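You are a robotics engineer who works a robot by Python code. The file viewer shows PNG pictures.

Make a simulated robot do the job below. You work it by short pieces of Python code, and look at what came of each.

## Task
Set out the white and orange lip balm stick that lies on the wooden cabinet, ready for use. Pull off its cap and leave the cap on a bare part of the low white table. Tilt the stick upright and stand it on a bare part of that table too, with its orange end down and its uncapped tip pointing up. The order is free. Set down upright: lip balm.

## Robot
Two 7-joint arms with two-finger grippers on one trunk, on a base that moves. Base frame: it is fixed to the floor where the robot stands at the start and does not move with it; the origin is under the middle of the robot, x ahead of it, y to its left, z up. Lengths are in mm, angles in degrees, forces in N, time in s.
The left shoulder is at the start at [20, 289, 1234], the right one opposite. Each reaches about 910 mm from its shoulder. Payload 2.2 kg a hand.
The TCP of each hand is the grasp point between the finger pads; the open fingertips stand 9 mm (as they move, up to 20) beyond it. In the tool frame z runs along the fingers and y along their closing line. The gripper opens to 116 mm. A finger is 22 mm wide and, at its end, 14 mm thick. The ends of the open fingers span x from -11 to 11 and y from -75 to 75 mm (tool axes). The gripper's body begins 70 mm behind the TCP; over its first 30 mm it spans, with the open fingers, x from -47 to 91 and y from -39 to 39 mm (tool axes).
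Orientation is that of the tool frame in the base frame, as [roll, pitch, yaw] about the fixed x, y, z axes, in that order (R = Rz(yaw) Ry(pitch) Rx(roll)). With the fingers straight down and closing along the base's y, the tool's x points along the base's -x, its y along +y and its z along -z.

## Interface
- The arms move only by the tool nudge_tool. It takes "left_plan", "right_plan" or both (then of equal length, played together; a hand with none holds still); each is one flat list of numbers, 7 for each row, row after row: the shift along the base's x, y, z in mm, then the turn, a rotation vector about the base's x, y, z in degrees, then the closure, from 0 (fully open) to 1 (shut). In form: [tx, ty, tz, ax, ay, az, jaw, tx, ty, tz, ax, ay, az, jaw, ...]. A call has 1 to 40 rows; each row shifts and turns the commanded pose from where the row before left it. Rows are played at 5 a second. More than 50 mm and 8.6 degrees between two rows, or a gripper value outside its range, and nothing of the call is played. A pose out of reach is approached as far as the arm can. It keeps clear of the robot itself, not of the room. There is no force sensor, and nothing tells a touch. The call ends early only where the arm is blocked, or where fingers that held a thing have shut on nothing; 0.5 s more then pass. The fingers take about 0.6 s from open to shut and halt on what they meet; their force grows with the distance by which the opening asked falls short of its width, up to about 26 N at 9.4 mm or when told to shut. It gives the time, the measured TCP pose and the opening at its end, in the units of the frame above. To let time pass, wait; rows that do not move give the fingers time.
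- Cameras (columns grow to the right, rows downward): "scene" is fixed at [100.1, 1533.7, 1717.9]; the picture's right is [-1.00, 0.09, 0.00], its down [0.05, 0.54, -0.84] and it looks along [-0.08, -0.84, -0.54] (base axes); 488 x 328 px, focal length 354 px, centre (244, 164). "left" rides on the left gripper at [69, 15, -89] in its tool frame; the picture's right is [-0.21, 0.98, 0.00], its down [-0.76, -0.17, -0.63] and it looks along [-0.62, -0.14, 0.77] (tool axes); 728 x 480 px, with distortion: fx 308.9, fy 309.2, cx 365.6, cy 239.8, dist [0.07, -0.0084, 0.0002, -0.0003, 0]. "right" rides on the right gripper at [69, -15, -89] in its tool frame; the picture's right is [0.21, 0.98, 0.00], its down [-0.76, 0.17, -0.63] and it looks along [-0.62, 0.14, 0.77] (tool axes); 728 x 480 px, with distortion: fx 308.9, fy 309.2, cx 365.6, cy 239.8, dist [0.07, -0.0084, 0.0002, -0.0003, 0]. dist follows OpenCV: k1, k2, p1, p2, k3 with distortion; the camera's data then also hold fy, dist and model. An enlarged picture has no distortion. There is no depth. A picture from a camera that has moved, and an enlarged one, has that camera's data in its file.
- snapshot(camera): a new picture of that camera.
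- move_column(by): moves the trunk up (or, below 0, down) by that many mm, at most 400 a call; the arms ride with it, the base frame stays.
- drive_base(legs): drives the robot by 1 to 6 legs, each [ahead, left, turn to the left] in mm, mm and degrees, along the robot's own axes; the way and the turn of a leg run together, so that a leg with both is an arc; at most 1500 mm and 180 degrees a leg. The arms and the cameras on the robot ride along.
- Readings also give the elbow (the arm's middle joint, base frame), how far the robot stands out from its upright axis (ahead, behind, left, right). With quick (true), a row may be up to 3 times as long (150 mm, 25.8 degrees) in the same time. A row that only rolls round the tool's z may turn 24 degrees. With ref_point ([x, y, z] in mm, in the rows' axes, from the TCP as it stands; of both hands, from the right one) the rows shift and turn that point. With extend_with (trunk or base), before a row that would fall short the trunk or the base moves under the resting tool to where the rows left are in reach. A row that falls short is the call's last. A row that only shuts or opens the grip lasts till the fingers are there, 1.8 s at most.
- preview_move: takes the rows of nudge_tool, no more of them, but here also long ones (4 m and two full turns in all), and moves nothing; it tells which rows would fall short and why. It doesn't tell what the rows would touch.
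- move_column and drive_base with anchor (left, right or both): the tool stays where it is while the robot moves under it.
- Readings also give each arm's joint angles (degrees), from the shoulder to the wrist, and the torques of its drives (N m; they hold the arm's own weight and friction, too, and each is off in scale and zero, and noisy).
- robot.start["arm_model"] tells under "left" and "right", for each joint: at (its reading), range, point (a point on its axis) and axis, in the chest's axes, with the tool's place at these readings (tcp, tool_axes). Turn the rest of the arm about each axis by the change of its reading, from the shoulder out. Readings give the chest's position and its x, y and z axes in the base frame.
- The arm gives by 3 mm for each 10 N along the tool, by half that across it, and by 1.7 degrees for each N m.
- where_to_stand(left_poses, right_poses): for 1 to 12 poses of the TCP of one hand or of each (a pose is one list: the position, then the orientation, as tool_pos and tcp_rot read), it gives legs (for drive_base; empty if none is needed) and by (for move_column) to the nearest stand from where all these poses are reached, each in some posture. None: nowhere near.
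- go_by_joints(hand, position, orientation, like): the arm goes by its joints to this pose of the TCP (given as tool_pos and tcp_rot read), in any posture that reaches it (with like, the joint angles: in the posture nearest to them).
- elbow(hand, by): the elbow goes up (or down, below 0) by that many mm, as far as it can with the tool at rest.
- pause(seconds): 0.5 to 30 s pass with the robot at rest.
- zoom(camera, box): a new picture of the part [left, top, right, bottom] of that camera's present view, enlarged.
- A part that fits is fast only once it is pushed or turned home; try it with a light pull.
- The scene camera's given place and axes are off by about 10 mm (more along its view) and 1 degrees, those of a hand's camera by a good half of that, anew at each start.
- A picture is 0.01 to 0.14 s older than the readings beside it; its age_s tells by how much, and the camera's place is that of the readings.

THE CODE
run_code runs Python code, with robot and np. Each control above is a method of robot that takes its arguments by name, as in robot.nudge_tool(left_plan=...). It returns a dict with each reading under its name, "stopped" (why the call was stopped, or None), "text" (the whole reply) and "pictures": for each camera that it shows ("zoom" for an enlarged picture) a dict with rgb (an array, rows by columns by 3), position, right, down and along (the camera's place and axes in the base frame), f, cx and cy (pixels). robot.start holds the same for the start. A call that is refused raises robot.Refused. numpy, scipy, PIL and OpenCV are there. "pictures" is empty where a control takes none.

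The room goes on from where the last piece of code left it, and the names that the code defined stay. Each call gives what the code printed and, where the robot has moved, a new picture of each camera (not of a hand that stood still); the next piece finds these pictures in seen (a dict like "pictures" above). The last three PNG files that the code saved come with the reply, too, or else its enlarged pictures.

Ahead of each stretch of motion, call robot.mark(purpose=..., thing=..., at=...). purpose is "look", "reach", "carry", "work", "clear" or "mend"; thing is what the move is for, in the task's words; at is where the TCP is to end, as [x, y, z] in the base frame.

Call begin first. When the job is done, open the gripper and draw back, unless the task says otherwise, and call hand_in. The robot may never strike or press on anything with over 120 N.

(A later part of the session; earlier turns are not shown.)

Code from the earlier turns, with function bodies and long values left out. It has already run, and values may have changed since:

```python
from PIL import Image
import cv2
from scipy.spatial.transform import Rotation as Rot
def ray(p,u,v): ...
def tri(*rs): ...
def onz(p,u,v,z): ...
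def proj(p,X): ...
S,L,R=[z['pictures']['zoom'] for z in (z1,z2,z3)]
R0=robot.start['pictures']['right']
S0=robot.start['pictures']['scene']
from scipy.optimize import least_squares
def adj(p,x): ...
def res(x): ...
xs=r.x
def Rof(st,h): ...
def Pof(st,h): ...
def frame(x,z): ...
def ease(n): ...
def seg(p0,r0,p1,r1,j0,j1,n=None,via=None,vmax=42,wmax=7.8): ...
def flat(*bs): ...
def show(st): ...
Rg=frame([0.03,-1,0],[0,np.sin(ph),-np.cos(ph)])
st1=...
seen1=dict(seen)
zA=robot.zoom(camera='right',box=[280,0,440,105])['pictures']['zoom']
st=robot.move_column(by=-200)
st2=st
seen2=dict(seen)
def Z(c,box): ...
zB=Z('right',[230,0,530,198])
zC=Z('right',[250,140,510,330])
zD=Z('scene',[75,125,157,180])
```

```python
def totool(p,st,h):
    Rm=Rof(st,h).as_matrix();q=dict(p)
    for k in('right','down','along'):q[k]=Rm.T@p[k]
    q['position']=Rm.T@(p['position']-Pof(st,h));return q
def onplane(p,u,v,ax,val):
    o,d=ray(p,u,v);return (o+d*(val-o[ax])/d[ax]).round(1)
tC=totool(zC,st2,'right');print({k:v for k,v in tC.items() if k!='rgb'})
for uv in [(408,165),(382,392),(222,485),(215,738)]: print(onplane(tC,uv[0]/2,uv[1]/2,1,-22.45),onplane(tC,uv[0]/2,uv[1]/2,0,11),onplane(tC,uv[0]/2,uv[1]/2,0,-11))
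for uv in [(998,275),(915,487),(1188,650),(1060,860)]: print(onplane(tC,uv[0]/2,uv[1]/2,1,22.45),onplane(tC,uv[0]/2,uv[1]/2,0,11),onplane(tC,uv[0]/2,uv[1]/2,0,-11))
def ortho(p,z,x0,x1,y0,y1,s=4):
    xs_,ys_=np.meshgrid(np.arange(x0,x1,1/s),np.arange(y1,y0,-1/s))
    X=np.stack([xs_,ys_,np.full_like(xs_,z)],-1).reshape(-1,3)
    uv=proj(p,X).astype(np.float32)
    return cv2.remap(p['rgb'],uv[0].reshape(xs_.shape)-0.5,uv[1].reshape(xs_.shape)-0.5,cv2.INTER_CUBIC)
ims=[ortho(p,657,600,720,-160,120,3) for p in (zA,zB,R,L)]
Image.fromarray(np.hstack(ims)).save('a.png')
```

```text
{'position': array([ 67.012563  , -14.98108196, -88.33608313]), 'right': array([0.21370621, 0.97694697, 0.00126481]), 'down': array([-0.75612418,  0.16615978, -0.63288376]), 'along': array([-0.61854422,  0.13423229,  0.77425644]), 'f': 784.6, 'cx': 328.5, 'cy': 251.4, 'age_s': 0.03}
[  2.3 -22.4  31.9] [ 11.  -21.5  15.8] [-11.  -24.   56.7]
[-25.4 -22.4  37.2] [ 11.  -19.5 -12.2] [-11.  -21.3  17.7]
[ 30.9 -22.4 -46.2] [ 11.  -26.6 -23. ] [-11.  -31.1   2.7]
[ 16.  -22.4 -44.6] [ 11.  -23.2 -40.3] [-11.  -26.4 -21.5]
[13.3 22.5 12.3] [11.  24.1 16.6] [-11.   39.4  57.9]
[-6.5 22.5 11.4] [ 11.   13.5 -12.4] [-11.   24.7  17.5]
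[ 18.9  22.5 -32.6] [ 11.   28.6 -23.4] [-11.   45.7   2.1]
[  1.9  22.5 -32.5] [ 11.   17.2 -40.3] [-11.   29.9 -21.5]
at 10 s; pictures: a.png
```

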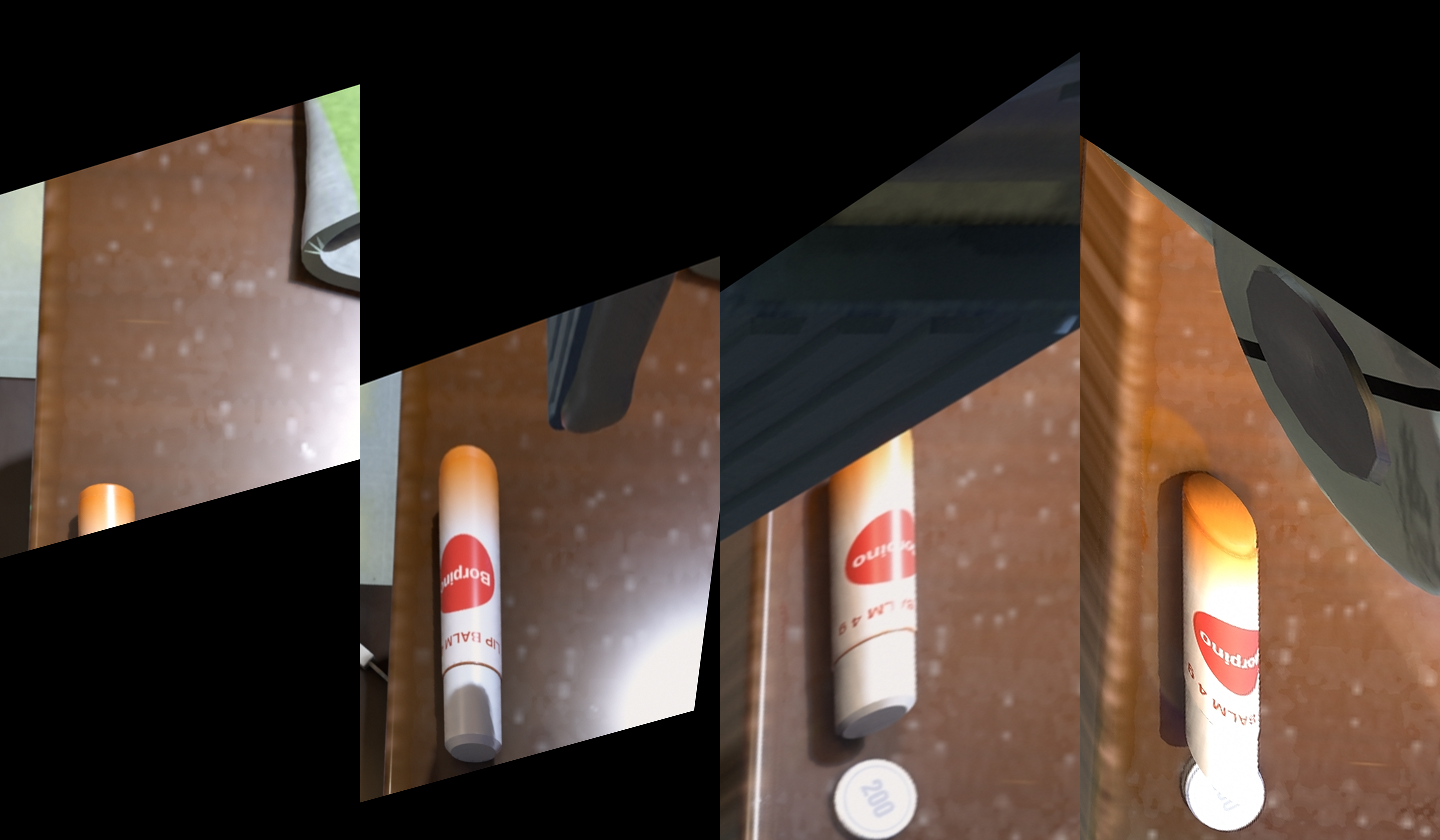

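```python
def hp(im,s1=1.5,s2=8):
    g=cv2.cvtColor(im,cv2.COLOR_RGB2GRAY).astype(np.float32);return cv2.GaussianBlur(g,(0,0),s1)-cv2.GaussianBlur(g,(0,0),s2)
def match(p,q,x,y,z,w=12,m=8,s=4):
    a=hp(ortho(p,z,x-w-m,x+w+m,y-w-m,y+w+m,s))[m*s:-m*s,m*s:-m*s];b=hp(ortho(q,z,x-w-m,x+w+m,y-w-m,y+w+m,s))
    c=cv2.matchTemplate(b,a,cv2.TM_CCOEFF_NORMED);_,mx,_,loc=cv2.minMaxLoc(c)
    dx=loc[0]/s-m;dy=-(loc[1]/s-m)
    return proj(p,[x,y,z]),proj(q,[x+dx,y+dy,z]),mx
for nm,p,q,pts in [('A-B',zA,zB,[(700,-8),(704,5),(645,12),(640,20)]),('A-C',zA,zC,[(645,12),(645,35),(645,50)]),('R-B',R,zB,[(672,-70),(675,-90),(690,-60),(670,-105)]),('L-B',L,zB,[(672,-70),(675,-90),(690,-70),(670,-105)]),('L-R',L,R,[(680,-70),(680,-90),(700,-80),(700,-130)])]:
    for x,y in pts:
        u,v,mx=match(p,q,x,y,657,w=10,m=6);print(nm,round(mx,2),tri(ray(p,*u),ray(q,*v)))
def cyl(p,e1,e2):
    ns=[]
    for e in (e1,e2):
        n=np.cross(ray(p,*e[0])[1],ray(p,*e[1])[1]);ns.append(n/np.linalg.norm(n))
    ax=np.cross(*ns);half=np.arcsin(np.linalg.norm(ax))/2;ax/=np.linalg.norm(ax)
    nm=ns[0]+ns[1];nm/=np.linalg.norm(nm);d=np.cross(ax,nm);d*=np.sign(d@ray(p,*e1[0])[1])
    return ax,d,half,nm
ax,d,half,nm=cyl(zB,[(703/2,80/2),(555/2,757/2)],[(898/2,143/2),(684/2,795/2)])
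print(ax,d,np.degrees(half))
for r_ in (8.5,9,9.5): print(r_,zB['position']+d*r_/np.sin(half))
for z in (664,666,668): print(z,'cap end',onz(zB,811/2,75/2,z),'seam',onz(zB,741/2,331/2,z),'end',onz(zB,620/2,779/2,z))
```

```text
A-B 0.51 (array([700.1, -10.7, 661.6]), [0.8, 0.8])
A-B 0.52 (array([704.2,   2.7, 660.7]), [0.8, 0.8])
A-B 0.28 (array([645.9,   8.2, 663.4]), [0.9, 0.9])
A-B 0.14 (array([642.7,  23.7, 651. ]), [3.0, 3.0])
A-C 0.97 (array([645.8,  10.1, 660.3]), [0.8, 0.8])
A-C 0.99 (array([645.9,  32.5, 660.8]), [0.8, 0.8])
A-C 0.98 (array([646. ,  47.5, 660.6]), [0.9, 0.9])
R-B 0.2 (array([670.4, -69.5, 659.9]), [2.3, 2.3])
R-B 0.32 (array([671.5, -94.7, 659.2]), [2.3, 2.3])
R-B 0.79 (array([686.2, -64.8, 659. ]), [2.2, 2.2])
R-B 0.31 (array([676.9, -99.4, 651.3]), [0.8, 0.8])
L-B 0.38 (array([667.9, -65.7, 659.8]), [1.0, 1.0])
L-B 0.41 (array([675.9, -89.9, 657.2]), [0.9, 0.9])
L-B 0.28 (array([689.4, -70.6, 656.4]), [1.0, 1.0])
L-B 0.26 (array([ 671.3, -105.1,  657. ]), [1.1, 1.1])
L-R 0.93 (array([682.4, -72.4, 656.2]), [1.1, 1.1])
L-R 0.96 (array([682.7, -92.8, 656. ]), [1.2, 1.2])
L-R 0.76 (array([702.6, -82.6, 656.2]), [1.2, 1.2])
L-R 0.77 (array([ 704. , -134.7,  655.3]), [1.4, 1.4])
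[-0.01820268  0.99981977  0.00539313] [-0.09175168  0.00370088 -0.99577504] 3.441057504423466
8.5 [ 640.40654116 -196.47589741  672.98283657]
9 [ 639.64222005 -196.44506785  664.68770931]
9.5 [ 638.87789894 -196.41423829  656.39258205]
664 cap end [ 638.4 -133.7  664. ] seam [ 638. -110.  664.] end [636.6 -45.5 664. ]
666 cap end [ 638.6 -134.6  666. ] seam [ 638.2 -111.2  666. ] end [636.8 -47.5 666. ]
668 cap end [ 638.8 -135.4  668. ] seam [ 638.4 -112.4  668. ] end [637.1 -49.5 668. ]
at 10 s; pictures: none, as the robot has not moved
```

```python
t0=totool(R0,robot.start,'right');tR=totool(R,robot.start,'right');print(t0['position'])
im=Image.fromarray(R0['rgb'])
c1=im.crop((120,140,220,310)).resize((500,850),Image.BICUBIC);c2=im.crop((500,200,600,370)).resize((500,850),Image.BICUBIC)
o=np.hstack([np.array(c1),np.array(c2)]);Image.fromarray((255*(o/255)**0.6).astype(np.uint8)).save('a.png')
print(onplane(t0,187,162,0,11),onplane(t0,542,228,0,11),onplane(tR,486,33,0,-11),onplane(tR,509,405,0,-11))
for s_,p in ((robot.start,R0),(st1,seen1['right']),(st2,seen2['right']),(st2,zB)): print(totool(p,s_,'right')['position'],p['position']-Pof(s_,'right'))
```

```text
[ 69.7179246  -16.1        -90.95719317]
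[ 11.  -64.3   7.4] [11.  68.4  8.6] [-11.   68.4   9.1] [-11.   54.8 -29.2]
[ 69.7179246  -16.1        -90.95719317] [-69.4 -16.1  91.2]
[ 69.10418334 -14.40980875 -88.68071525] [ 16.5 -94.8  59.9]
[ 67.012563   -14.98108196 -88.33608313] [ 17.  -92.7  60.3]
[ 67.012563   -14.98108196 -88.33608313] [ 17.  -92.7  60.3]
at 10 s; pictures: a.png
```

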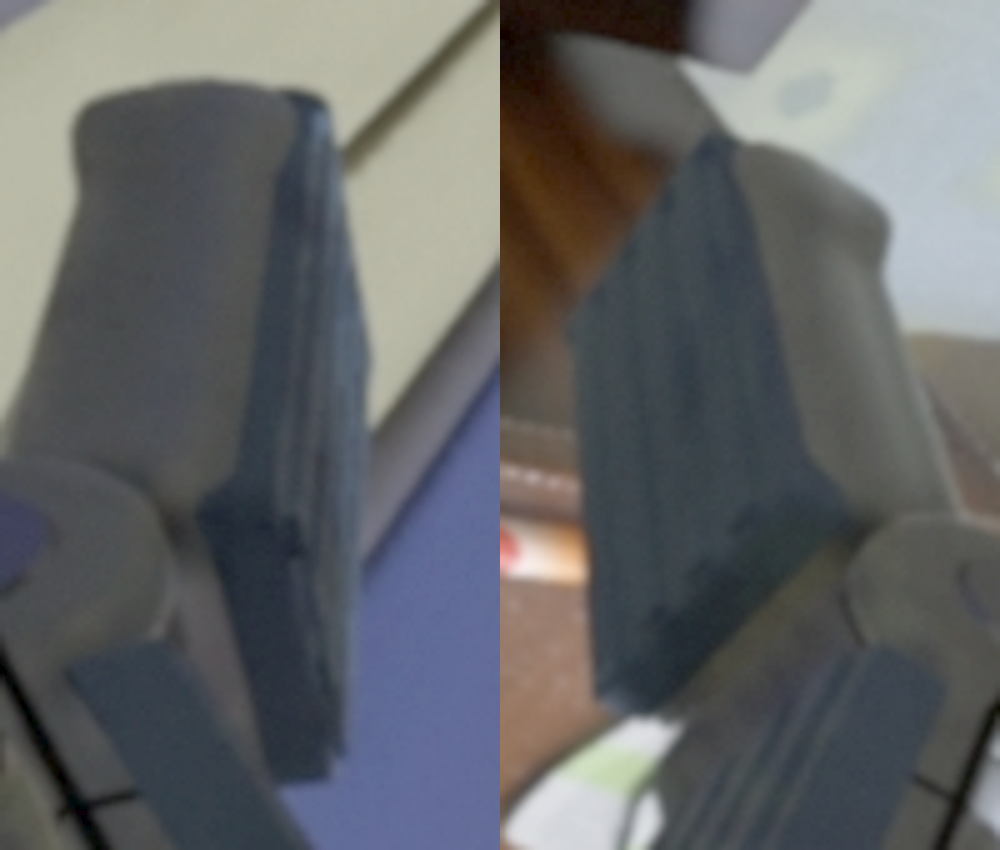

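```python
ph=np.radians(12)
axs=np.array([0.019,-1,0]);axs/=np.linalg.norm(axs)
zg=-axs*np.sin(ph)+np.array([0,0,-np.cos(ph)])
Rg=frame(axs,zg)
Pg=np.array([639.3,-90,667.3])-13.5*zg;print(Pg)
robot.mark(purpose='reach',thing='lip balm stick',at=[float(v) for v in Pg])
pl=seg(Pof(st,'right'),Rof(st,'right'),Pg-9*zg,Rg,0.6,0.66,n=5)
st=robot.nudge_tool(right_plan=flat(pl));show(st);st3=st
zE=Z('right',[200,20,560,300])
zF=Z('scene',[75,135,157,190])
def big(p,name,k=2,g=1): 
    im=p['rgb'] if g==1 else (255*(p['rgb']/255)**g).astype(np.uint8)
    Image.fromarray(im).resize((im.shape[1]*k,im.shape[0]*k),Image.BICUBIC).save(name)
big(zE,'a.png');big(zF,'b.png')
```

```text
[639.35331973 -92.80630133 680.50499261]
stopped None
t 11.1
left_tool_pos [417.5, 638.2, 695.7]
left_tcp_rot [-180.0, 0.0, -180.0]
left_width 114.2
left_joint angles [124.7, 45.5, 18.1, 115.6, 96.6, 40.1, -128.4]
left_joint torques [12.76, -4.27, 5.96, -1.4, -0.04, -0.01, 0.03]
left_elbow [253.7, 789.0, 1159.8]
right_tool_pos [638.8, -93.2, 689.0]
right_tcp_rot [179.9, 12.2, -89.3]
right_width 37.6
right_joint angles [96.3, 31.2, 47.6, 59.7, -48.9, -57.1, -78.9]
right_joint torques [23.26, -0.03, 6.67, -3.22, 0.12, 0.16, 0.0]
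right_elbow [342.6, -207.0, 1049.5]
right joints allow a turn about the tool's z of [290.0, -100.0]
trunk travel left (down, up) [-178.0, 312.0]
robot x, y, heading [-1.3, 247.4, -0.0]
stands out [690.0, 281.0, 626.0, 537.0]
chest position [5.8, 250.9, 1033.7]
at 11 s; pictures: scene, right, a.png, b.png
```

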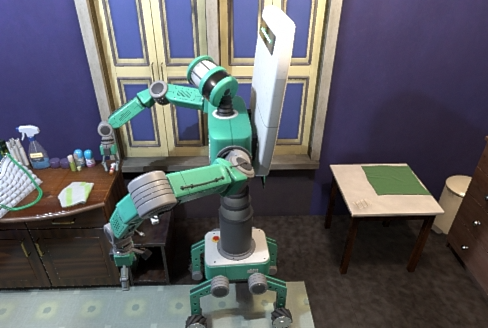

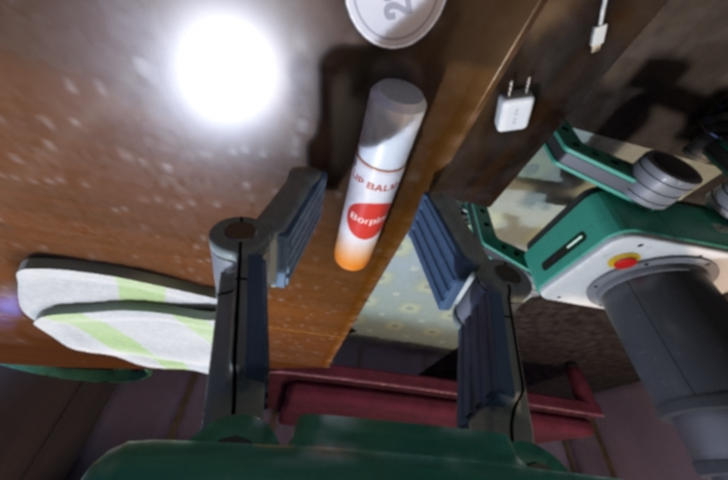

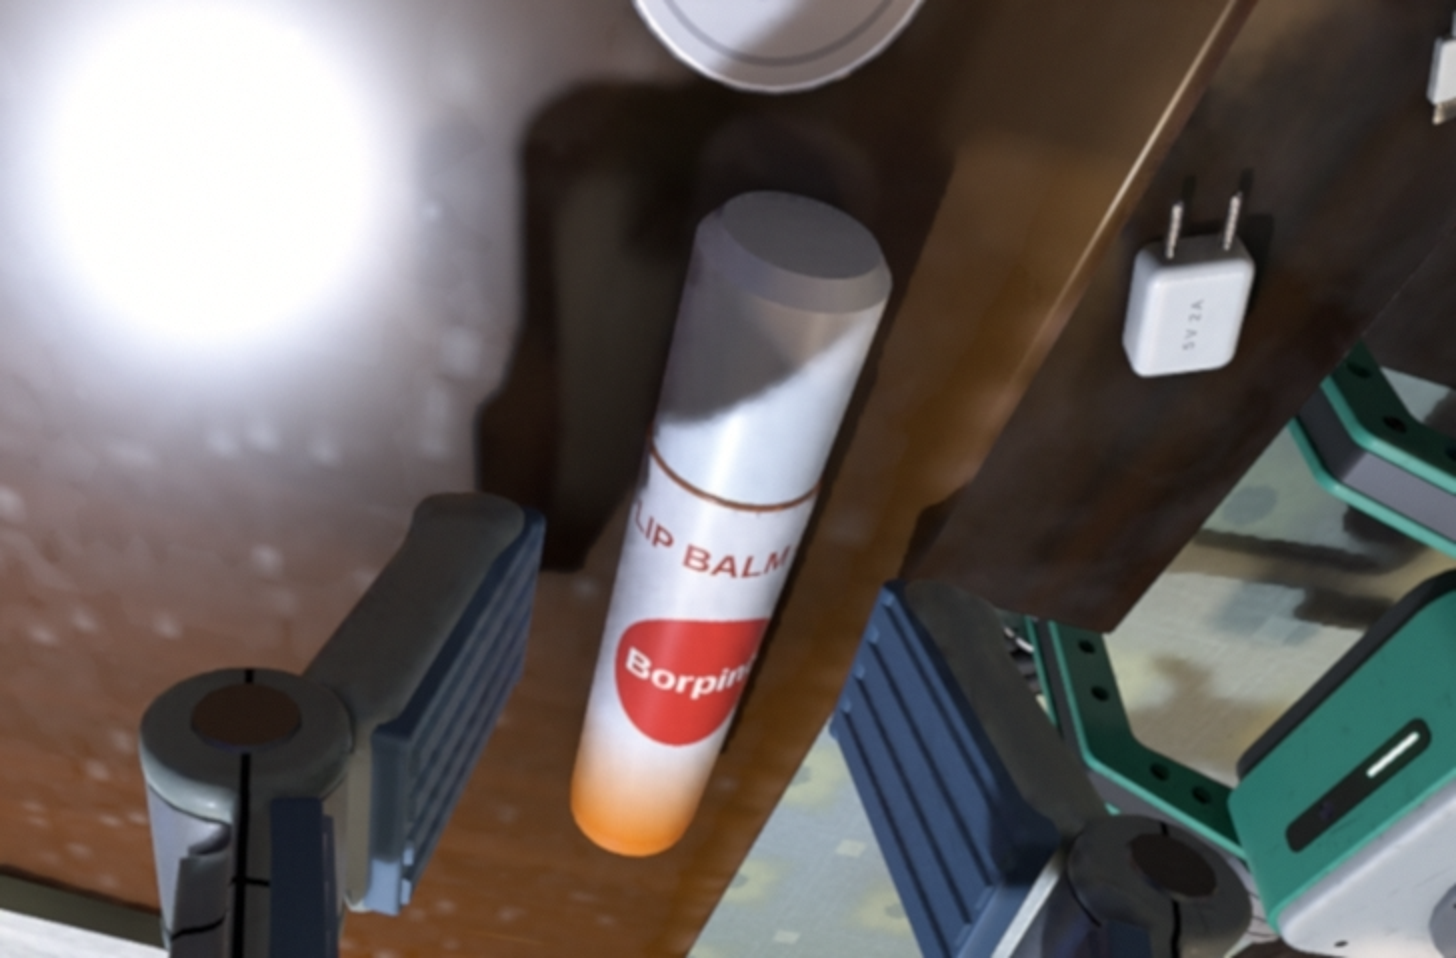

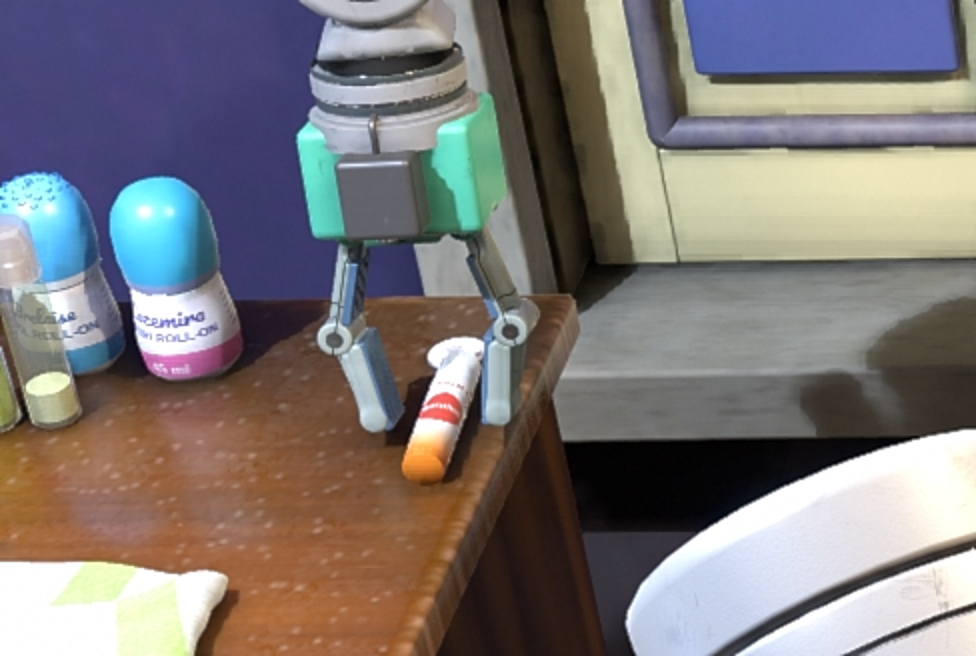

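```python
def edges(p,e,w=5,n=40):
    g=p['rgb'].astype(np.float32);a=np.array(e[0],float);b=np.array(e[1],float);t=(b-a)/np.linalg.norm(b-a);nn=np.array([-t[1],t[0]])
    pts=[];ss=np.arange(-w,w+.01,0.25)
    for s in np.linspace(0.03,0.97,n):
        c=a+(b-a)*s;xy=(c[None]+ss[:,None]*nn[None]-0.5).astype(np.float32)
        v=cv2.remap(cv2.GaussianBlur(g,(0,0),0.8),xy[:,0][None].copy(),xy[:,1][None].copy(),cv2.INTER_CUBIC)[0]
        gr=np.linalg.norm(np.gradient(v,axis=0),axis=1);pts.append(c+ss[gr.argmax()]*nn)
    pts=np.array(pts,np.float32);vx,vy,x0,y0=cv2.fitLine(pts,cv2.DIST_L1,0,0.01,0.01).ravel();v=np.array([vx,vy],float);o=np.array([x0,y0],float)
    return [o+v*((a-o)@v),o+v*((b-o)@v)]
def cyl2(p,e1,e2,k=2): return cyl(p,edges(p,np.array(e1)/k),edges(p,np.array(e2)/k))
def axpt(p,c,r_,y):
    ax,d,half,nm=c;o=p['position']+d*r_/np.sin(half);return (o+ax*(y-o[1])/ax[1]).round(1)
cB=cyl2(zB,[(703,80),(555,757)],[(898,143),(684,795)])
cE=cyl2(zE,[(696,238),(572,790)],[(888,292),(686,826)])
cR=cyl2(R,[(275,206),(490,234)],[(270,260),(490,289)],1)
cL=cyl2(L,[(205,225),(430,184)],[(240,277),(440,246)],1)
for p,c in ((zB,cB),(zE,cE),(R,cR),(L,cL)): print(c[0].round(3),[axpt(p,c,r_,-90) for r_ in (8.5,8.75,9)])
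print('cap end',tri(ray(zB,811/2,75/2),ray(zE,799/2,237/2)),'seam',tri(ray(zB,741/2,331/2),ray(zE,734/2,457/2)),'end',tri(ray(zB,620/2,779/2),ray(zE,630/2,809/2)))
print('B of BALM',tri(ray(zB,693/2,441/2),ray(zE,696/2,559/2)),'p',tri(ray(zB,700/2,603/2),ray(zE,699/2,684/2)))
tE=totool(zE,st3,'right');print(tE['position'])
print(onplane(tE,544/2,520/2,0,11),onplane(tE,886/2,583/2,0,11),onplane(tE,526/2,645/2,0,-11),onplane(tE,831/2,725/2,0,-11))
for r_ in (8.5,8.75,9): print(Rof(st3,'right').inv().apply(axpt(zE,cE,r_,-90)-Pof(st3,'right')).round(1))
```

```text
[-0.004  0.989  0.149] [array([638.9, -90. , 678.8]), array([638.5, -90. , 674.3]), array([638.1, -90. , 669.9])]
[-0.004  0.996  0.084] [array([637.9, -90. , 674.9]), array([637.4, -90. , 672.2]), array([636.9, -90. , 669.4])]
[ 0.16  -0.978 -0.13 ] [array([614. , -90. , 690.8]), array([625.5, -90. , 680.3]), array([637. , -90. , 669.8])]
[ 0.091 -0.992 -0.089] [array([627.8, -90. , 678. ]), array([634.7, -90. , 670.4]), array([641.5, -90. , 662.8])]
cap end (array([ 639.3, -139.2,  675.6]), [0.7, 0.7]) seam (array([ 637.8, -112.7,  667.8]), [0.7, 0.7]) end (array([636.7, -50.8, 669.1]), [0.5, 0.5])
B of BALM (array([ 639.9, -105.3,  675.9]), [0.8, 0.8]) p (array([634.4, -85.1, 674. ]), [0.5, 0.5])
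[ 68.78422511 -13.69788246 -88.25241295]
[ 11.  -16.3  19.6] [11.  23.2 20.6] [-11.  -16.4  27.1] [-11.   23.6  21.6]
[-0.2  0.8 14.5]
[ 0.4  1.3 17.1]
[ 1.   1.8 19.8]
at 11 s; pictures: none, as the robot has not moved
```

```python
robot.mark(purpose='reach',thing='lip balm stick',at=[640,-92,681])
pl=[[0.9,0.8,-5,0,0,0,0.66],[0.4,0.5,-2.8,0,0,0,0.72],[0,0,0,0,0,0,0.82],[0,0,0,0,0,0,1.0]]
st=robot.nudge_tool(right_plan=flat(pl));show(st);st4=st
zG=Z('right',[200,20,560,300])
zH=Z('scene',[75,135,157,190])
big(zG,'a.png');big(zH,'b.png')
```

```text
stopped None
t 12.8
left_tool_pos [417.3, 638.4, 695.6]
left_tcp_rot [-180.0, 0.0, -180.0]
left_width 114.2
left_joint angles [124.6, 45.5, 18.1, 115.6, 96.6, 40.1, -128.5]
left_joint torques [12.34, -5.06, 5.93, -1.48, 0.01, 0.0, -0.01]
left_elbow [254.6, 792.3, 1159.9]
right_tool_pos [640.0, -90.8, 681.2]
right_tcp_rot [180.0, 12.1, -89.2]
right_width 16.0
right_joint angles [95.3, 30.6, 47.6, 58.4, -48.6, -56.9, -79.5]
right_joint torques [20.72, -0.74, 6.23, -3.55, 0.2, 0.17, -0.07]
right_elbow [346.6, -204.8, 1043.9]
right joints allow a turn about the tool's z of [290.0, -90.0]
trunk travel left (down, up) [-178.0, 312.0]
robot x, y, heading [-1.4, 247.4, -0.0]
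stands out [691.0, 281.0, 626.0, 533.0]
chest position [5.3, 251.1, 1033.7]
at 13 s; pictures: scene, right, a.png, b.png
```

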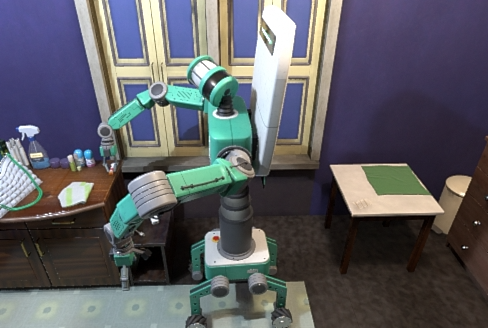

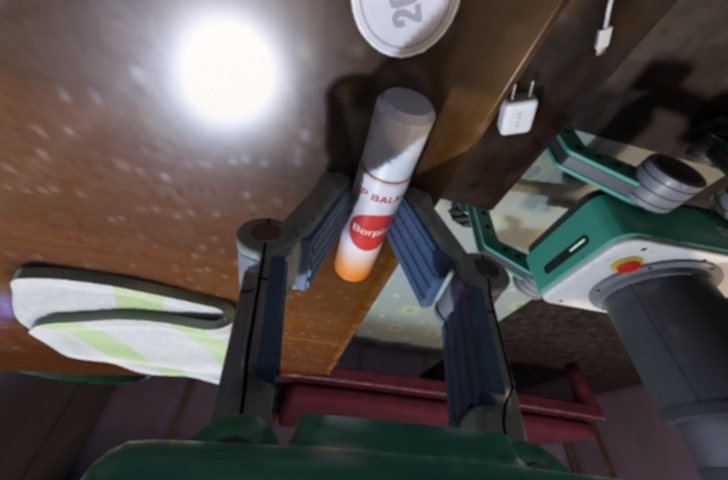

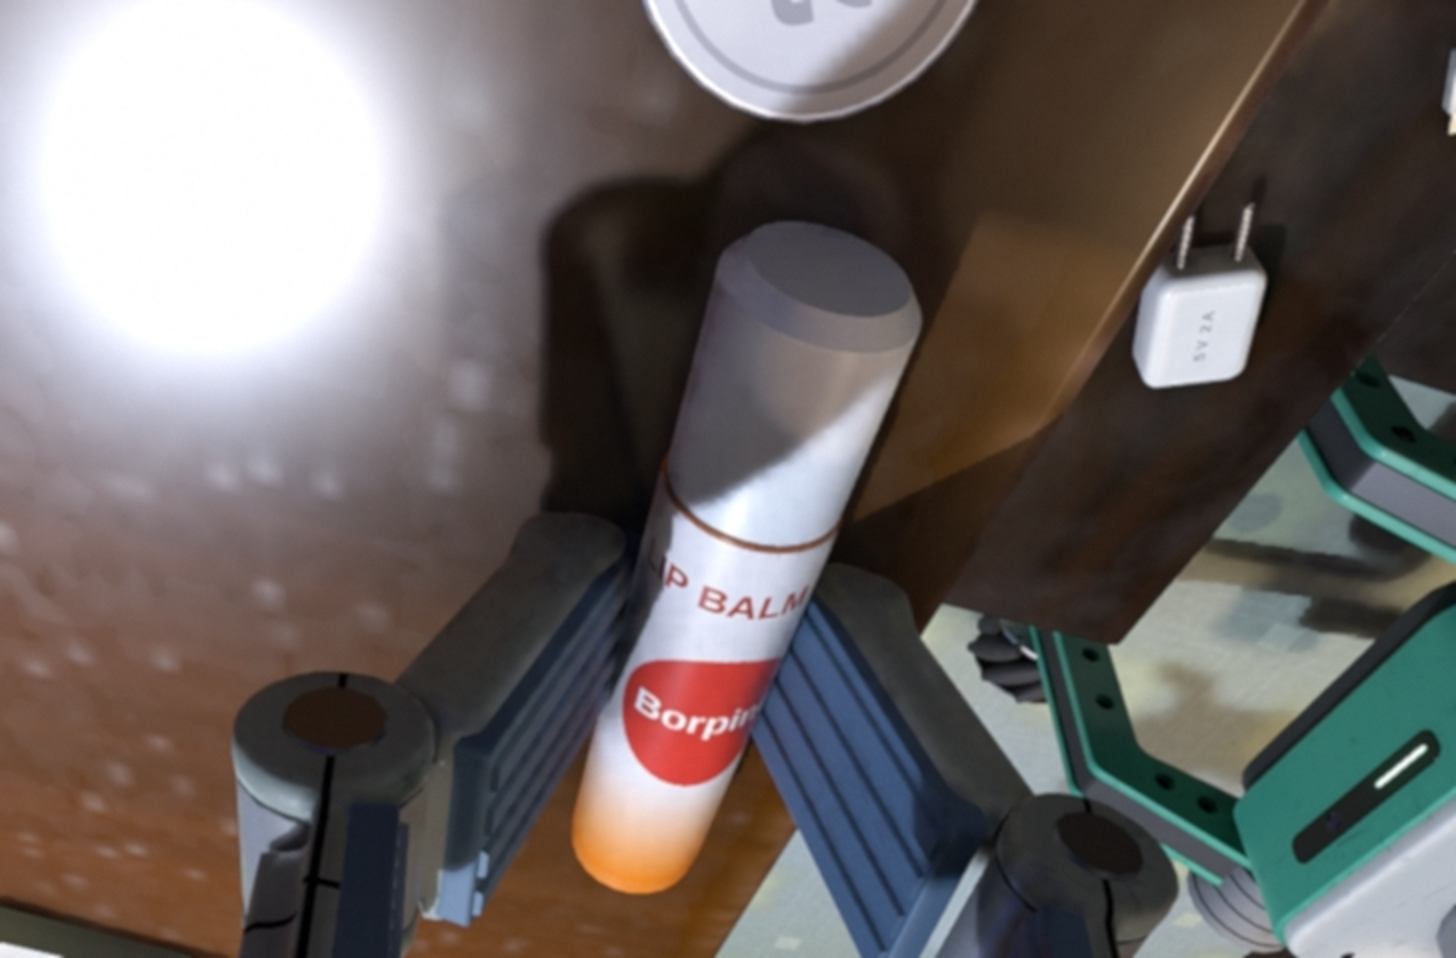

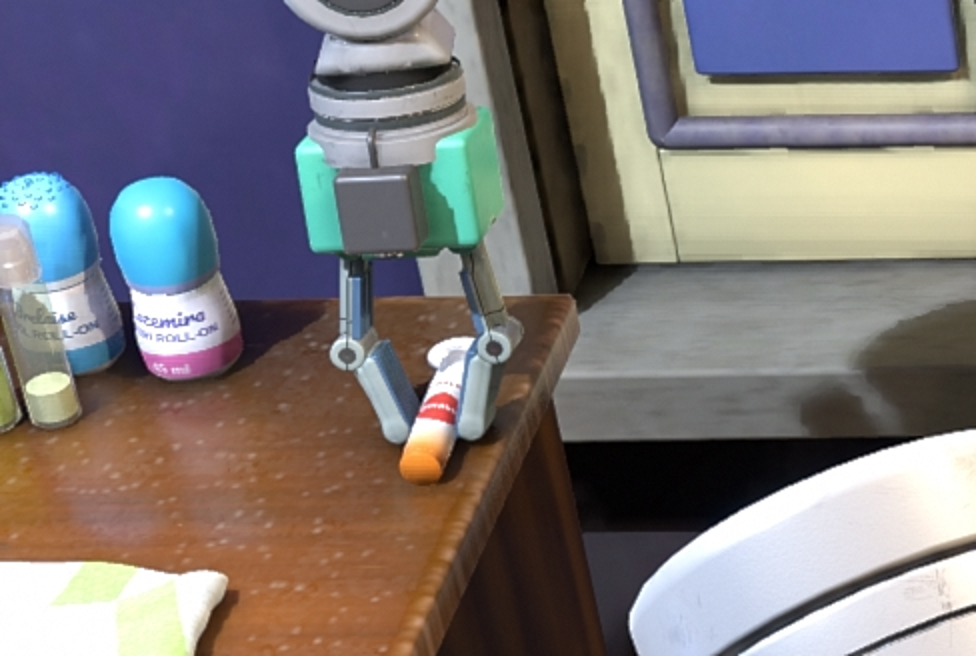

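```python
def hand(hd,pitch,camup=True):
    h=np.radians(hd);p=np.radians(pitch);z=np.array([np.cos(h)*np.cos(p),np.sin(h)*np.cos(p),-np.sin(p)])
    x=np.array([np.cos(h)*np.sin(p),np.sin(h)*np.sin(p),np.cos(p)]);return frame(x if camup else -x,z)
AM=robot.start['arm_model']
def fk(h,q):
    m=AM[h];Rm=np.eye(3);t=np.zeros(3);pts=[]
    for i in range(7):
        p=np.array(m['point'][i]);pts.append(Rm@p+t)
        a_=np.array(m['axis'][i]);Ri=Rot.from_rotvec(a_/np.linalg.norm(a_)*np.radians(q[i]-m['at'][i])).as_matrix()
        t=t+Rm@(p-Ri@p);Rm=Rm@Ri
    return Rm@np.array(m['tcp'])+t,Rot.from_matrix(Rm@np.array(m['tool_axes']).T),np.array(pts)
def ik(h,P,Rr,q0,w=0.05):
    rg=np.array(AM[h]['range']);q0=np.clip(q0,rg[:,0]+.1,rg[:,1]-.1)
    def f(q):
        p,r,_=fk(h,q);return np.r_[p-P,np.degrees((r*Rr.inv()).as_rotvec())*4,w*(q-q0)]
    s=least_squares(f,q0,bounds=(rg[:,0],rg[:,1]));return s.x,np.linalg.norm(s.fun[:6])
def sim(h,st,pl,every=3):
    C=np.array(st['chest axes']);c=np.array(st['chest position']);P=Pof(st,h);Rr=Rof(st,h);q=np.array(st[h+'_joint angles'])
    for i,row in enumerate(pl):
        P=P+row[:3];Rr=Rot.from_rotvec(np.radians(row[3:6]))*Rr
        q,e=ik(h,C@(P-c),Rot.from_matrix(C)*Rr,q)
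        if i%every==0 or i==len(pl)-1:
            box=np.array([[x,y,z] for x in(-47,91) for y in(-45,45) for z in(-70,-130)]);B=P+Rr.apply(box)
            print(i,P.round(),q.round(),round(e,1),'elbow',(C.T@fk(h,q)[2][3]+c).round(),'low',B[B[:,2].argmin()].round())
Ru=hand(45,12)
lift=np.array([[0,0,8,0,0,0,1],[0,0,17,0,0,0,1],[-2,2,22,0,0,0,1]],float)
p1=Pof(st,'right')+lift[:,:3].sum(0)
plR=np.vstack([lift,seg(p1,Rof(st,'right'),[500,160,720],Ru,1,1,via=[590,-40,830],wmax=8.3)])
sim('right',st,plR)
Rl=hand(-85,60,False)
plL=seg(Pof(st,'left'),Rof(st,'left'),[493,240,830],Rl,0,0.62,n=len(plR))
sim('left',st,plL,6)
print(robot.preview_move(right_plan=flat(plR),left_plan=flat(plL))['text'])
def ortho2(p,z,x0,x1,y0,y1,s):
    im=ortho(p,z,x0,x1,y0,y1,s)
    xs_,ys_=np.meshgrid(np.arange(x0,x1,1/s),np.arange(y1,y0,-1/s));X=np.stack([xs_,ys_,np.full_like(xs_,z)],-1)-p['position']
    im[(X@p['along'])/np.linalg.norm(X,axis=-1)<0.5]=0;return im
ims=[ortho2(p,0,-1600,600,-500,1500,0.3) for p in (adj(S0,xs),seen1['right'])]
for im in ims:
    im[:]=(255*(im/255)**0.6).astype(np.uint8)
    cv2.circle(im,(int((-500+1600)*.3),int((1500-520)*.3)),int(370*.3),(255,0,0),1)
Image.fromarray(np.hstack(ims)).save('a.png')
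print('drawers',onz(adj(S0,xs),447,245,0),onz(adj(S0,xs),487,300,0))
```

```text
0 [640. -91. 689.] [ 95.  30.  48.  58. -48. -58. -80.] 0.0 elbow [ 347. -202. 1045.] low [ 686. -194.  739.]
3 [636. -86. 733.] [102.  33.  46.  65. -51. -57. -77.] 0.0 elbow [ 337. -215. 1080.] low [ 594. -192.  782.]
6 [625. -74. 751.] [109.  35.  42.  80. -63. -46. -75.] 0.0 elbow [ 321. -230. 1115.] low [ 594. -182.  801.]
9 [610. -53. 767.] [117.  35.  35.  95. -84. -32. -66.] 0.0 elbow [ 306. -234. 1153.] low [525. -41. 810.]
12 [590. -21. 776.] [ 116.   40.   38.  109. -126.  -33.  -47.] 0.0 elbow [ 292. -259. 1141.] low [497. -31. 794.]
15 [568.  19. 775.] [ 107.   45.   46.  118. -161.  -40.  -42.] 0.0 elbow [ 286. -282. 1094.] low [479. -16. 769.]
18 [544.  65. 763.] [  34.   48.  127.  121. -164.  -47. -110.] 0.3 elbow [ 183. -290.  826.] low [473.   6. 740.]
21 [522. 112. 745.] [  18.   38.  139.  119. -164.  -35. -141.] 0.0 elbow [ 134. -246.  756.] low [473.  35. 714.]
24 [504. 150. 725.] [  18.   37.  134.  115. -164.  -23. -155.] 0.0 elbow [ 133. -240.  751.] low [476.  65. 693.]
25 [500. 160. 720.] [  18.   37.  132.  114. -164.  -20. -158.] 0.0 elbow [ 136. -239.  751.] low [413. 136. 689.]
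0 [419. 630. 698.] [ 124.   45.   19.  116.   97.   40. -129.] 0.0 elbow [ 258.  788. 1159.] low [329. 678. 767.]
6 [434. 549. 726.] [ 124.   40.   26.  119.   95.   37. -136.] 0.0 elbow [ 277.  762. 1171.] low [357. 627. 782.]
12 [455. 439. 763.] [ 121.   33.   38.  117.   99.   34. -151.] 0.0 elbow [ 305.  722. 1174.] low [410. 547. 802.]
18 [476. 329. 800.] [ 107.   31.   61.  110.   99.   43. -172.] 0.2 elbow [ 338.  701. 1118.] low [474. 450. 824.]
24 [491. 249. 827.] [ 105.   23.   68.  107.   90.   41. -172.] 35.1 elbow [ 360.  652. 1111.] low [523. 367. 843.]
25 [493. 240. 830.] [ 106.   21.   66.  107.   90.   38. -172.] 39.1 elbow [ 360.  643. 1120.] low [438. 349. 845.]
left hand would fall short: row 20, 21, 22, 23, 24, 25, 26 (row 20: joint 7 at its end (1 is at the shoulder); short by 9.0 mm and 2.0 degrees; another posture of the arm reaches the last pose; with extend_with the robot looks for a place from which the rows are in reach)
drawers [-1405.9     8.8    -0. ] [-1391.8   426.1     0. ]
at 13 s; pictures: scene, a.png
```

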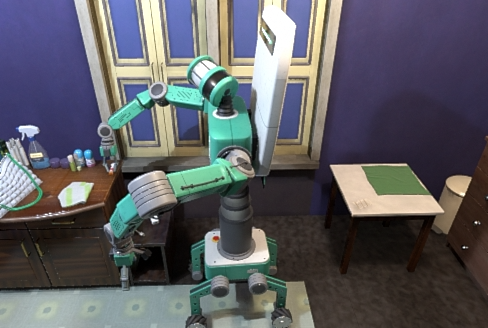

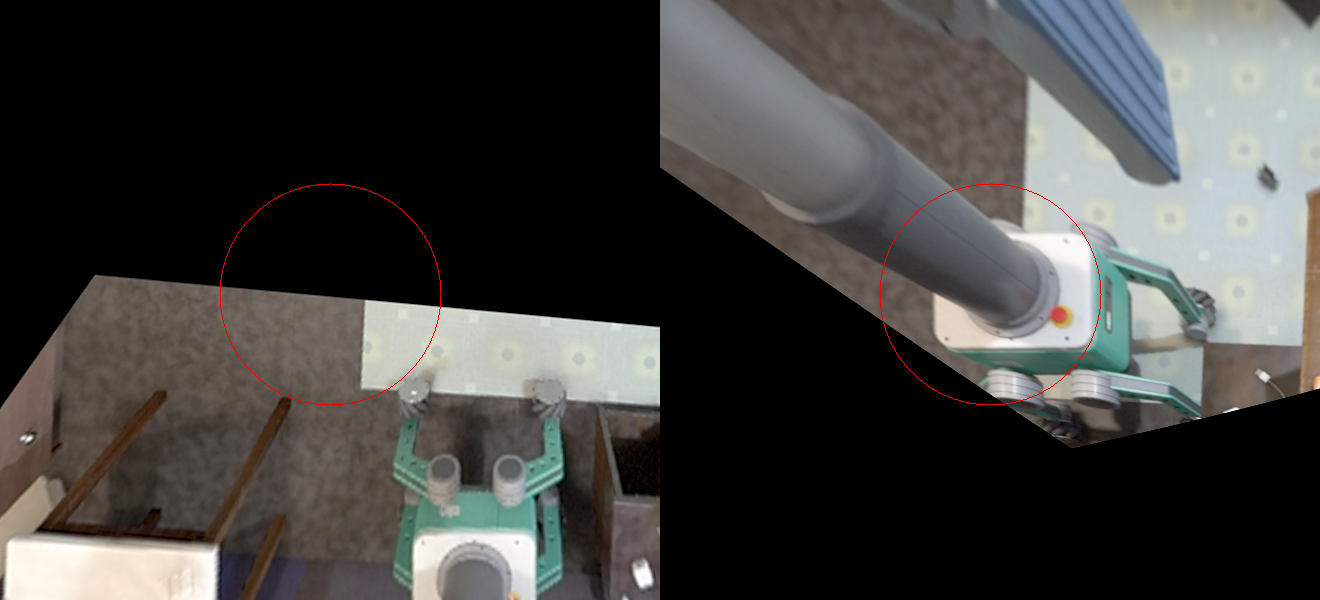

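```python
def ik_sw(h,P,Rr,q0,sw):
    # elbow swivel sw: 0 up, 90 outward, 180 down; no joint limits on wrist rolls
    sg=1 if h=='left' else -1
    def f(q):
        p,r,pts=fk(h,q);n=pts[5]-pts[1];n/=np.linalg.norm(n);u=np.array([0,0,1.])-n*n[2];u/=np.linalg.norm(u);o=np.cross(u,n)*sg;e=pts[3]-pts[1]
        return np.r_[p-P,np.degrees((r*Rr.inv()).as_rotvec())*4,np.degrees(np.arctan2(e@o,e@u))-sw]
    s=least_squares(f,q0);return s.x,np.linalg.norm(s.fun)
def swiv(h,q):
    sg=1 if h=='left' else -1
    p,r,pts=fk(h,q);n=pts[5]-pts[1];n/=np.linalg.norm(n);u=np.array([0,0,1.])-n*n[2];u/=np.linalg.norm(u);o=np.cross(u,n)*sg;e=pts[3]-pts[1];return np.degrees(np.arctan2(e@o,e@u))
print(swiv('left',st['left_joint angles']),swiv('right',st['right_joint angles']),swiv('right',robot.start['right_joint angles']))
wr=lambda q:(np.array(q)+180)%360-180
def both(q): 
    q=wr(q);return q.round(),wr([q[4]+180,-q[5],q[6]+180]).round()
print('right')
for hd in (-45,-20,0,20,45):
    for sw in (30,60,90):
        q,e=ik_sw('right',np.array([530,-150,-380]),hand(hd,12),np.array([70,30,50,100,-120,-50,-50.]),sw);print(hd,sw,*both(q),round(e,1))
print('left')
for hd,pt,cu in ((-85,45,True),(-85,60,True),(-120,50,True),(-120,65,True),(-150,60,True),(-85,90,True),(-60,60,False),(-85,60,False)):
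    for sw in (30,60):
        q,e=ik_sw('left',np.array([500,-50,-330]),hand(hd,pt,cu),np.array([100,30,30,100,100,50,-50.]),sw);print(hd,pt,cu,sw,*both(q),round(e,1))
```

```text
42.28751039014459 52.04201853839162 4.556148128930941
right
-45 30 [  88.  -19.   23.   80. -117.  -96.  -18.] [ 63.  96. 162.] 0.0
-45 60 [  78.   -4.   45.   80. -143. -111.  -31.] [ 37. 111. 149.] 0.0
-45 90 [  62.    6.   69.   80. -174. -119.  -51.] [  6. 119. 129.] 0.0
-20 30 [  90.  -12.   22.   97. -146.  -95.  -15.] [ 34.  95. 165.] 0.0
-20 60 [  79.    6.   43.   97. -169. -104.  -37.] [ 11. 104. 143.] 0.0
-20 90 [  61.   19.   68.   97.  166. -104.  -61.] [-14. 104. 119.] 0.0
0 30 [  90.   -2.   21.  104. -174.  -93.  -20.] [  6.  93. 160.] 0.0
0 60 [ 78.  18.  42. 104. 168. -92. -44.] [-12.  92. 136.] 0.0
0 90 [ 58.  30.  71. 104. 151. -83. -67.] [-29.  83. 113.] 0.0
20 30 [ 90.  10.  20. 106. 157. -82. -25.] [-23.  82. 155.] 0.0
20 60 [ 77.  30.  44. 106. 145. -70. -47.] [-35.  70. 133.] 0.0
20 90 [ 53.  41.  78. 106. 138. -55. -69.] [-42.  55. 111.] 0.0
45 30 [ 91.  22.  21.  99. 121. -62. -18.] [-59.  62. 162.] 0.0
45 60 [ 76.  40.  50.  99. 111. -41. -31.] [-69.  41. 149.] 0.0
45 90 [ 47.  48.  91.  99. 104. -18. -46.] [-76.  18. 134.] 0.0
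left
-85 45 True 30 [107.  -1.  30.  89.  61. -18.  45.] [-119.   18. -135.] 0.0
-85 45 True 60 [ 94.  14.  54.  89. 135.  14. -48.] [-45. -14. 132.] 0.0
-85 60 True 30 [110.  -5.  33.  87. 178.  15. -68.] [ -2. -15. 112.] 0.0
-85 60 True 60 [ 96.   9.  56.  87. 112.  29. -21.] [-68. -29. 159.] 0.0
-120 50 True 30 [ 102.   -6.   31.   67. -167.   49. -114.] [ 13. -49.  66.] 0.0
-120 50 True 60 [ 91.   5.  56.  67. 154.  50. -92.] [-26. -50.  88.] 0.0
-120 65 True 30 [106.  -9.  33.  71. 173.  42. -95.] [ -7. -42.  85.] 0.0
-120 65 True 60 [ 94.   3.  57.  71. 134.  50. -73.] [-46. -50. 107.] 0.0
-150 60 True 30 [  98.  -14.   31.   51.  174.   68. -123.] [ -6. -68.  57.] 0.0
-150 60 True 60 [  89.   -6.   57.   51.  143.   73. -110.] [-37. -73.  70.] 0.0
-85 90 True 30 [109. -17.  37.  72. 138.  47. -26.] [-42. -47. 154.] 0.0
-85 90 True 60 [ 96.  -5.  59.  72. 107.  63. -14.] [-73. -63. 166.] 0.0
-60 60 False 30 [ 112.   -7.   34.   95.   77.    8. -124.] [-103.   -8.   56.] 0.0
-60 60 False 60 [  98.    8.   56.   95.   74.   30. -141.] [-106.  -30.   39.] 0.0
-85 60 False 30 [110.  -5.  33.  87. 178.  15. 112.] [ -2. -15. -68.] 0.0
-85 60 False 60 [ 96.   9.  56.  87. 112.  29. 159.] [-68. -29. -21.] 0.0
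at 13 s; pictures: none, as the robot has not moved
```

```python
c=np.array(st['chest position']);C=np.array(st['chest axes'])
Ru=hand(40,12)
for P1 in ([600,-70,800],[540,-40,810]):
  q1,e=ik_sw('right',C@(np.array(P1)-c),Rot.from_matrix(C)*Rof(st,'right'),np.array(st['right_joint angles']),50)
  for q0 in ([76,40,50,99,-65,45,145],[76,40,50,99,115,-45,-35]):
    q2,e=ik_sw('right',C@(np.array([500,150,740])-c),Rot.from_matrix(C)*Ru,np.array(q0,float),60);print(q1.round(),q2.round())
    for t in np.linspace(0,1,7):
        p,r_,pts=fk('right',q1+(q2-q1)*t);print('  ',(p+c).round(),'wrist',(pts[5]+c).round(),'elbow',(pts[3]+c).round(),'x',r_.as_matrix()[:,0].round(1))
```

```text
[115.  34.  40.  77. -46. -58. -71.] [ 89.  36.  44. 118. -43.  54. 130.]
   [601. -70. 802.] wrist [ 601. -113. 1005.] elbow [ 315. -226. 1144.] x [ 0.  -1.  -0.2]
   [602. -11. 757.] wrist [574. -86. 948.] elbow [ 321. -227. 1122.] x [-0.5 -0.8 -0.4]
   [593.  45. 727.] wrist [538. -60. 898.] elbow [ 326. -228. 1099.] x [-0.8 -0.3 -0.4]
   [576.  93. 714.] wrist [496. -36. 856.] elbow [ 329. -229. 1076.] x [-0.9  0.3 -0.2]
   [554. 128. 715.] wrist [449. -14. 823.] elbow [ 331. -230. 1054.] x [-0.7  0.7  0.2]
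   [529. 148. 725.] wrist [398.   4. 799.] elbow [ 331. -231. 1031.] x [-0.3  0.6  0.7]
   [501. 150. 742.] wrist [346.  20. 784.] elbow [ 329. -232. 1008.] x [0.2 0.1 1. ]
[115.  34.  40.  77. -46. -58. -71.] [ 89.  36.  44. 118. 137. -54. -50.]
   [601. -70. 802.] wrist [ 601. -113. 1005.] elbow [ 315. -226. 1144.] x [ 0.  -1.  -0.2]
   [523.  42. 793.] wrist [574. -86. 948.] elbow [ 321. -227. 1121.] x [-0.4 -0.8 -0.5]
   [478. 125. 825.] wrist [538. -60. 898.] elbow [ 326. -228. 1099.] x [-0.8 -0.4 -0.5]
   [474. 171. 861.] wrist [496. -36. 856.] elbow [ 329. -229. 1076.] x [-1.  -0.1 -0.1]
   [497. 183. 866.] wrist [449. -14. 823.] elbow [ 331. -230. 1054.] x [-0.9  0.1  0.4]
   [518. 172. 823.] wrist [398.   4. 799.] elbow [ 331. -231. 1031.] x [-0.5  0.2  0.9]
   [501. 150. 742.] wrist [345.  20. 784.] elbow [ 329. -232. 1008.] x [0.2 0.1 1. ]
[122.  37.  37.  94. -51. -52. -60.] [ 89.  36.  44. 118. -43.  54. 130.]
   [541. -40. 812.] wrist [ 541.  -83. 1015.] elbow [ 290. -242. 1175.] x [ 0.  -1.  -0.2]
   [545.  19. 773.] wrist [521. -63. 963.] elbow [ 303. -240. 1149.] x [-0.5 -0.8 -0.4]
   [542.  71. 749.] wrist [495. -44. 915.] elbow [ 313. -239. 1122.] x [-0.9 -0.3 -0.4]
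   [535. 113. 737.] wrist [463. -26. 873.] elbow [ 321. -237. 1095.] x [-0.9  0.3 -0.2]
   [526. 142. 734.] wrist [427.  -9. 837.] elbow [ 327. -236. 1066.] x [-0.7  0.7  0.3]
   [515. 154. 737.] wrist [387.   6. 807.] elbow [ 329. -234. 1037.] x [-0.3  0.6  0.8]
   [501. 150. 742.] wrist [346.  20. 784.] elbow [ 329. -232. 1008.] x [0.2 0.1 1. ]
[122.  37.  37.  94. -51. -52. -60.] [ 89.  36.  44. 118. 137. -54. -50.]
   [541. -40. 812.] wrist [ 541.  -83. 1015.] elbow [ 290. -242. 1175.] x [ 0.  -1.  -0.2]
   [460.  56. 804.] wrist [521. -63. 963.] elbow [ 303. -240. 1149.] x [-0.4 -0.8 -0.5]
   [418. 132. 836.] wrist [494. -44. 915.] elbow [ 313. -239. 1122.] x [-0.8 -0.5 -0.4]
   [424. 178. 871.] wrist [463. -26. 873.] elbow [ 321. -237. 1095.] x [-1.  -0.2  0. ]
   [462. 192. 876.] wrist [427.  -9. 837.] elbow [ 327. -236. 1066.] x [-0.9  0.1  0.5]
   [500. 179. 830.] wrist [387.   6. 807.] elbow [ 329. -234. 1037.] x [-0.4  0.2  0.9]
   [501. 150. 742.] wrist [345.  20. 784.] elbow [ 329. -232. 1008.] x [0.2 0.1 1. ]
at 13 s; pictures: none, as the robot has not moved
```

```python
robot.mark(purpose='carry',thing='lip balm stick',at=[510,130,740])
lift=np.array([[0,0,8,0,0,0,1],[-1,1,20,0,0,0,1],[-10,5,32,0,0,0,1],[-24,12,30,0,0,0,1],[-30,15,22,0,0,0,1],[-24,12,12,0,0,0,1],[-11,6,5,0,0,0,1]],float)
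st=robot.nudge_tool(right_plan=flat(lift));print(st['stopped'],st['right_tool_pos'],st['right_width'],st['right_joint angles'])
if not st['stopped'] and st['right_width']>13:
    Ru=hand(35,12)
    st=robot.go_by_joints(hand='right',position=[510,130,740],orientation=[float(v) for v in Ru.as_euler('xyz',degrees=True)],like=[89,35,44,118,-40,58,130]);show(st);st5=st
    zI=Z('right',[200,20,560,300]);big(zI,'a.png')
```

```text
None [539.6, -39.3, 809.7] 16.0 [120.4, 39.6, 41.5, 95.1, -55.4, -55.0, -56.9]
stopped None
t 20.2
left_tool_pos [417.5, 638.4, 695.5]
left_tcp_rot [-180.0, 0.0, -180.0]
left_width 114.2
left_joint angles [124.7, 45.4, 18.1, 115.5, 96.9, 40.1, -128.6]
left_joint torques [12.58, -4.53, 6.2, -1.68, 0.02, -0.05, 0.02]
left_elbow [251.9, 790.2, 1161.4]
right_tool_pos [510.4, 129.1, 739.5]
right_tcp_rot [179.7, -78.0, 35.3]
right_width 16.0
right_joint angles [88.7, 37.4, 44.8, 119.3, -39.4, 57.1, 127.9]
right_joint torques [16.16, 0.98, 8.27, 2.35, -0.89, 0.9, -0.04]
right_elbow [320.7, -243.5, 1004.2]
trunk travel left (down, up) [-178.0, 312.0]
robot x, y, heading [-1.4, 247.4, -0.0]
stands out [539.0, 282.0, 626.0, 573.0]
chest position [3.7, 249.9, 1032.7]
at 20 s; pictures: scene, right, a.png
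```

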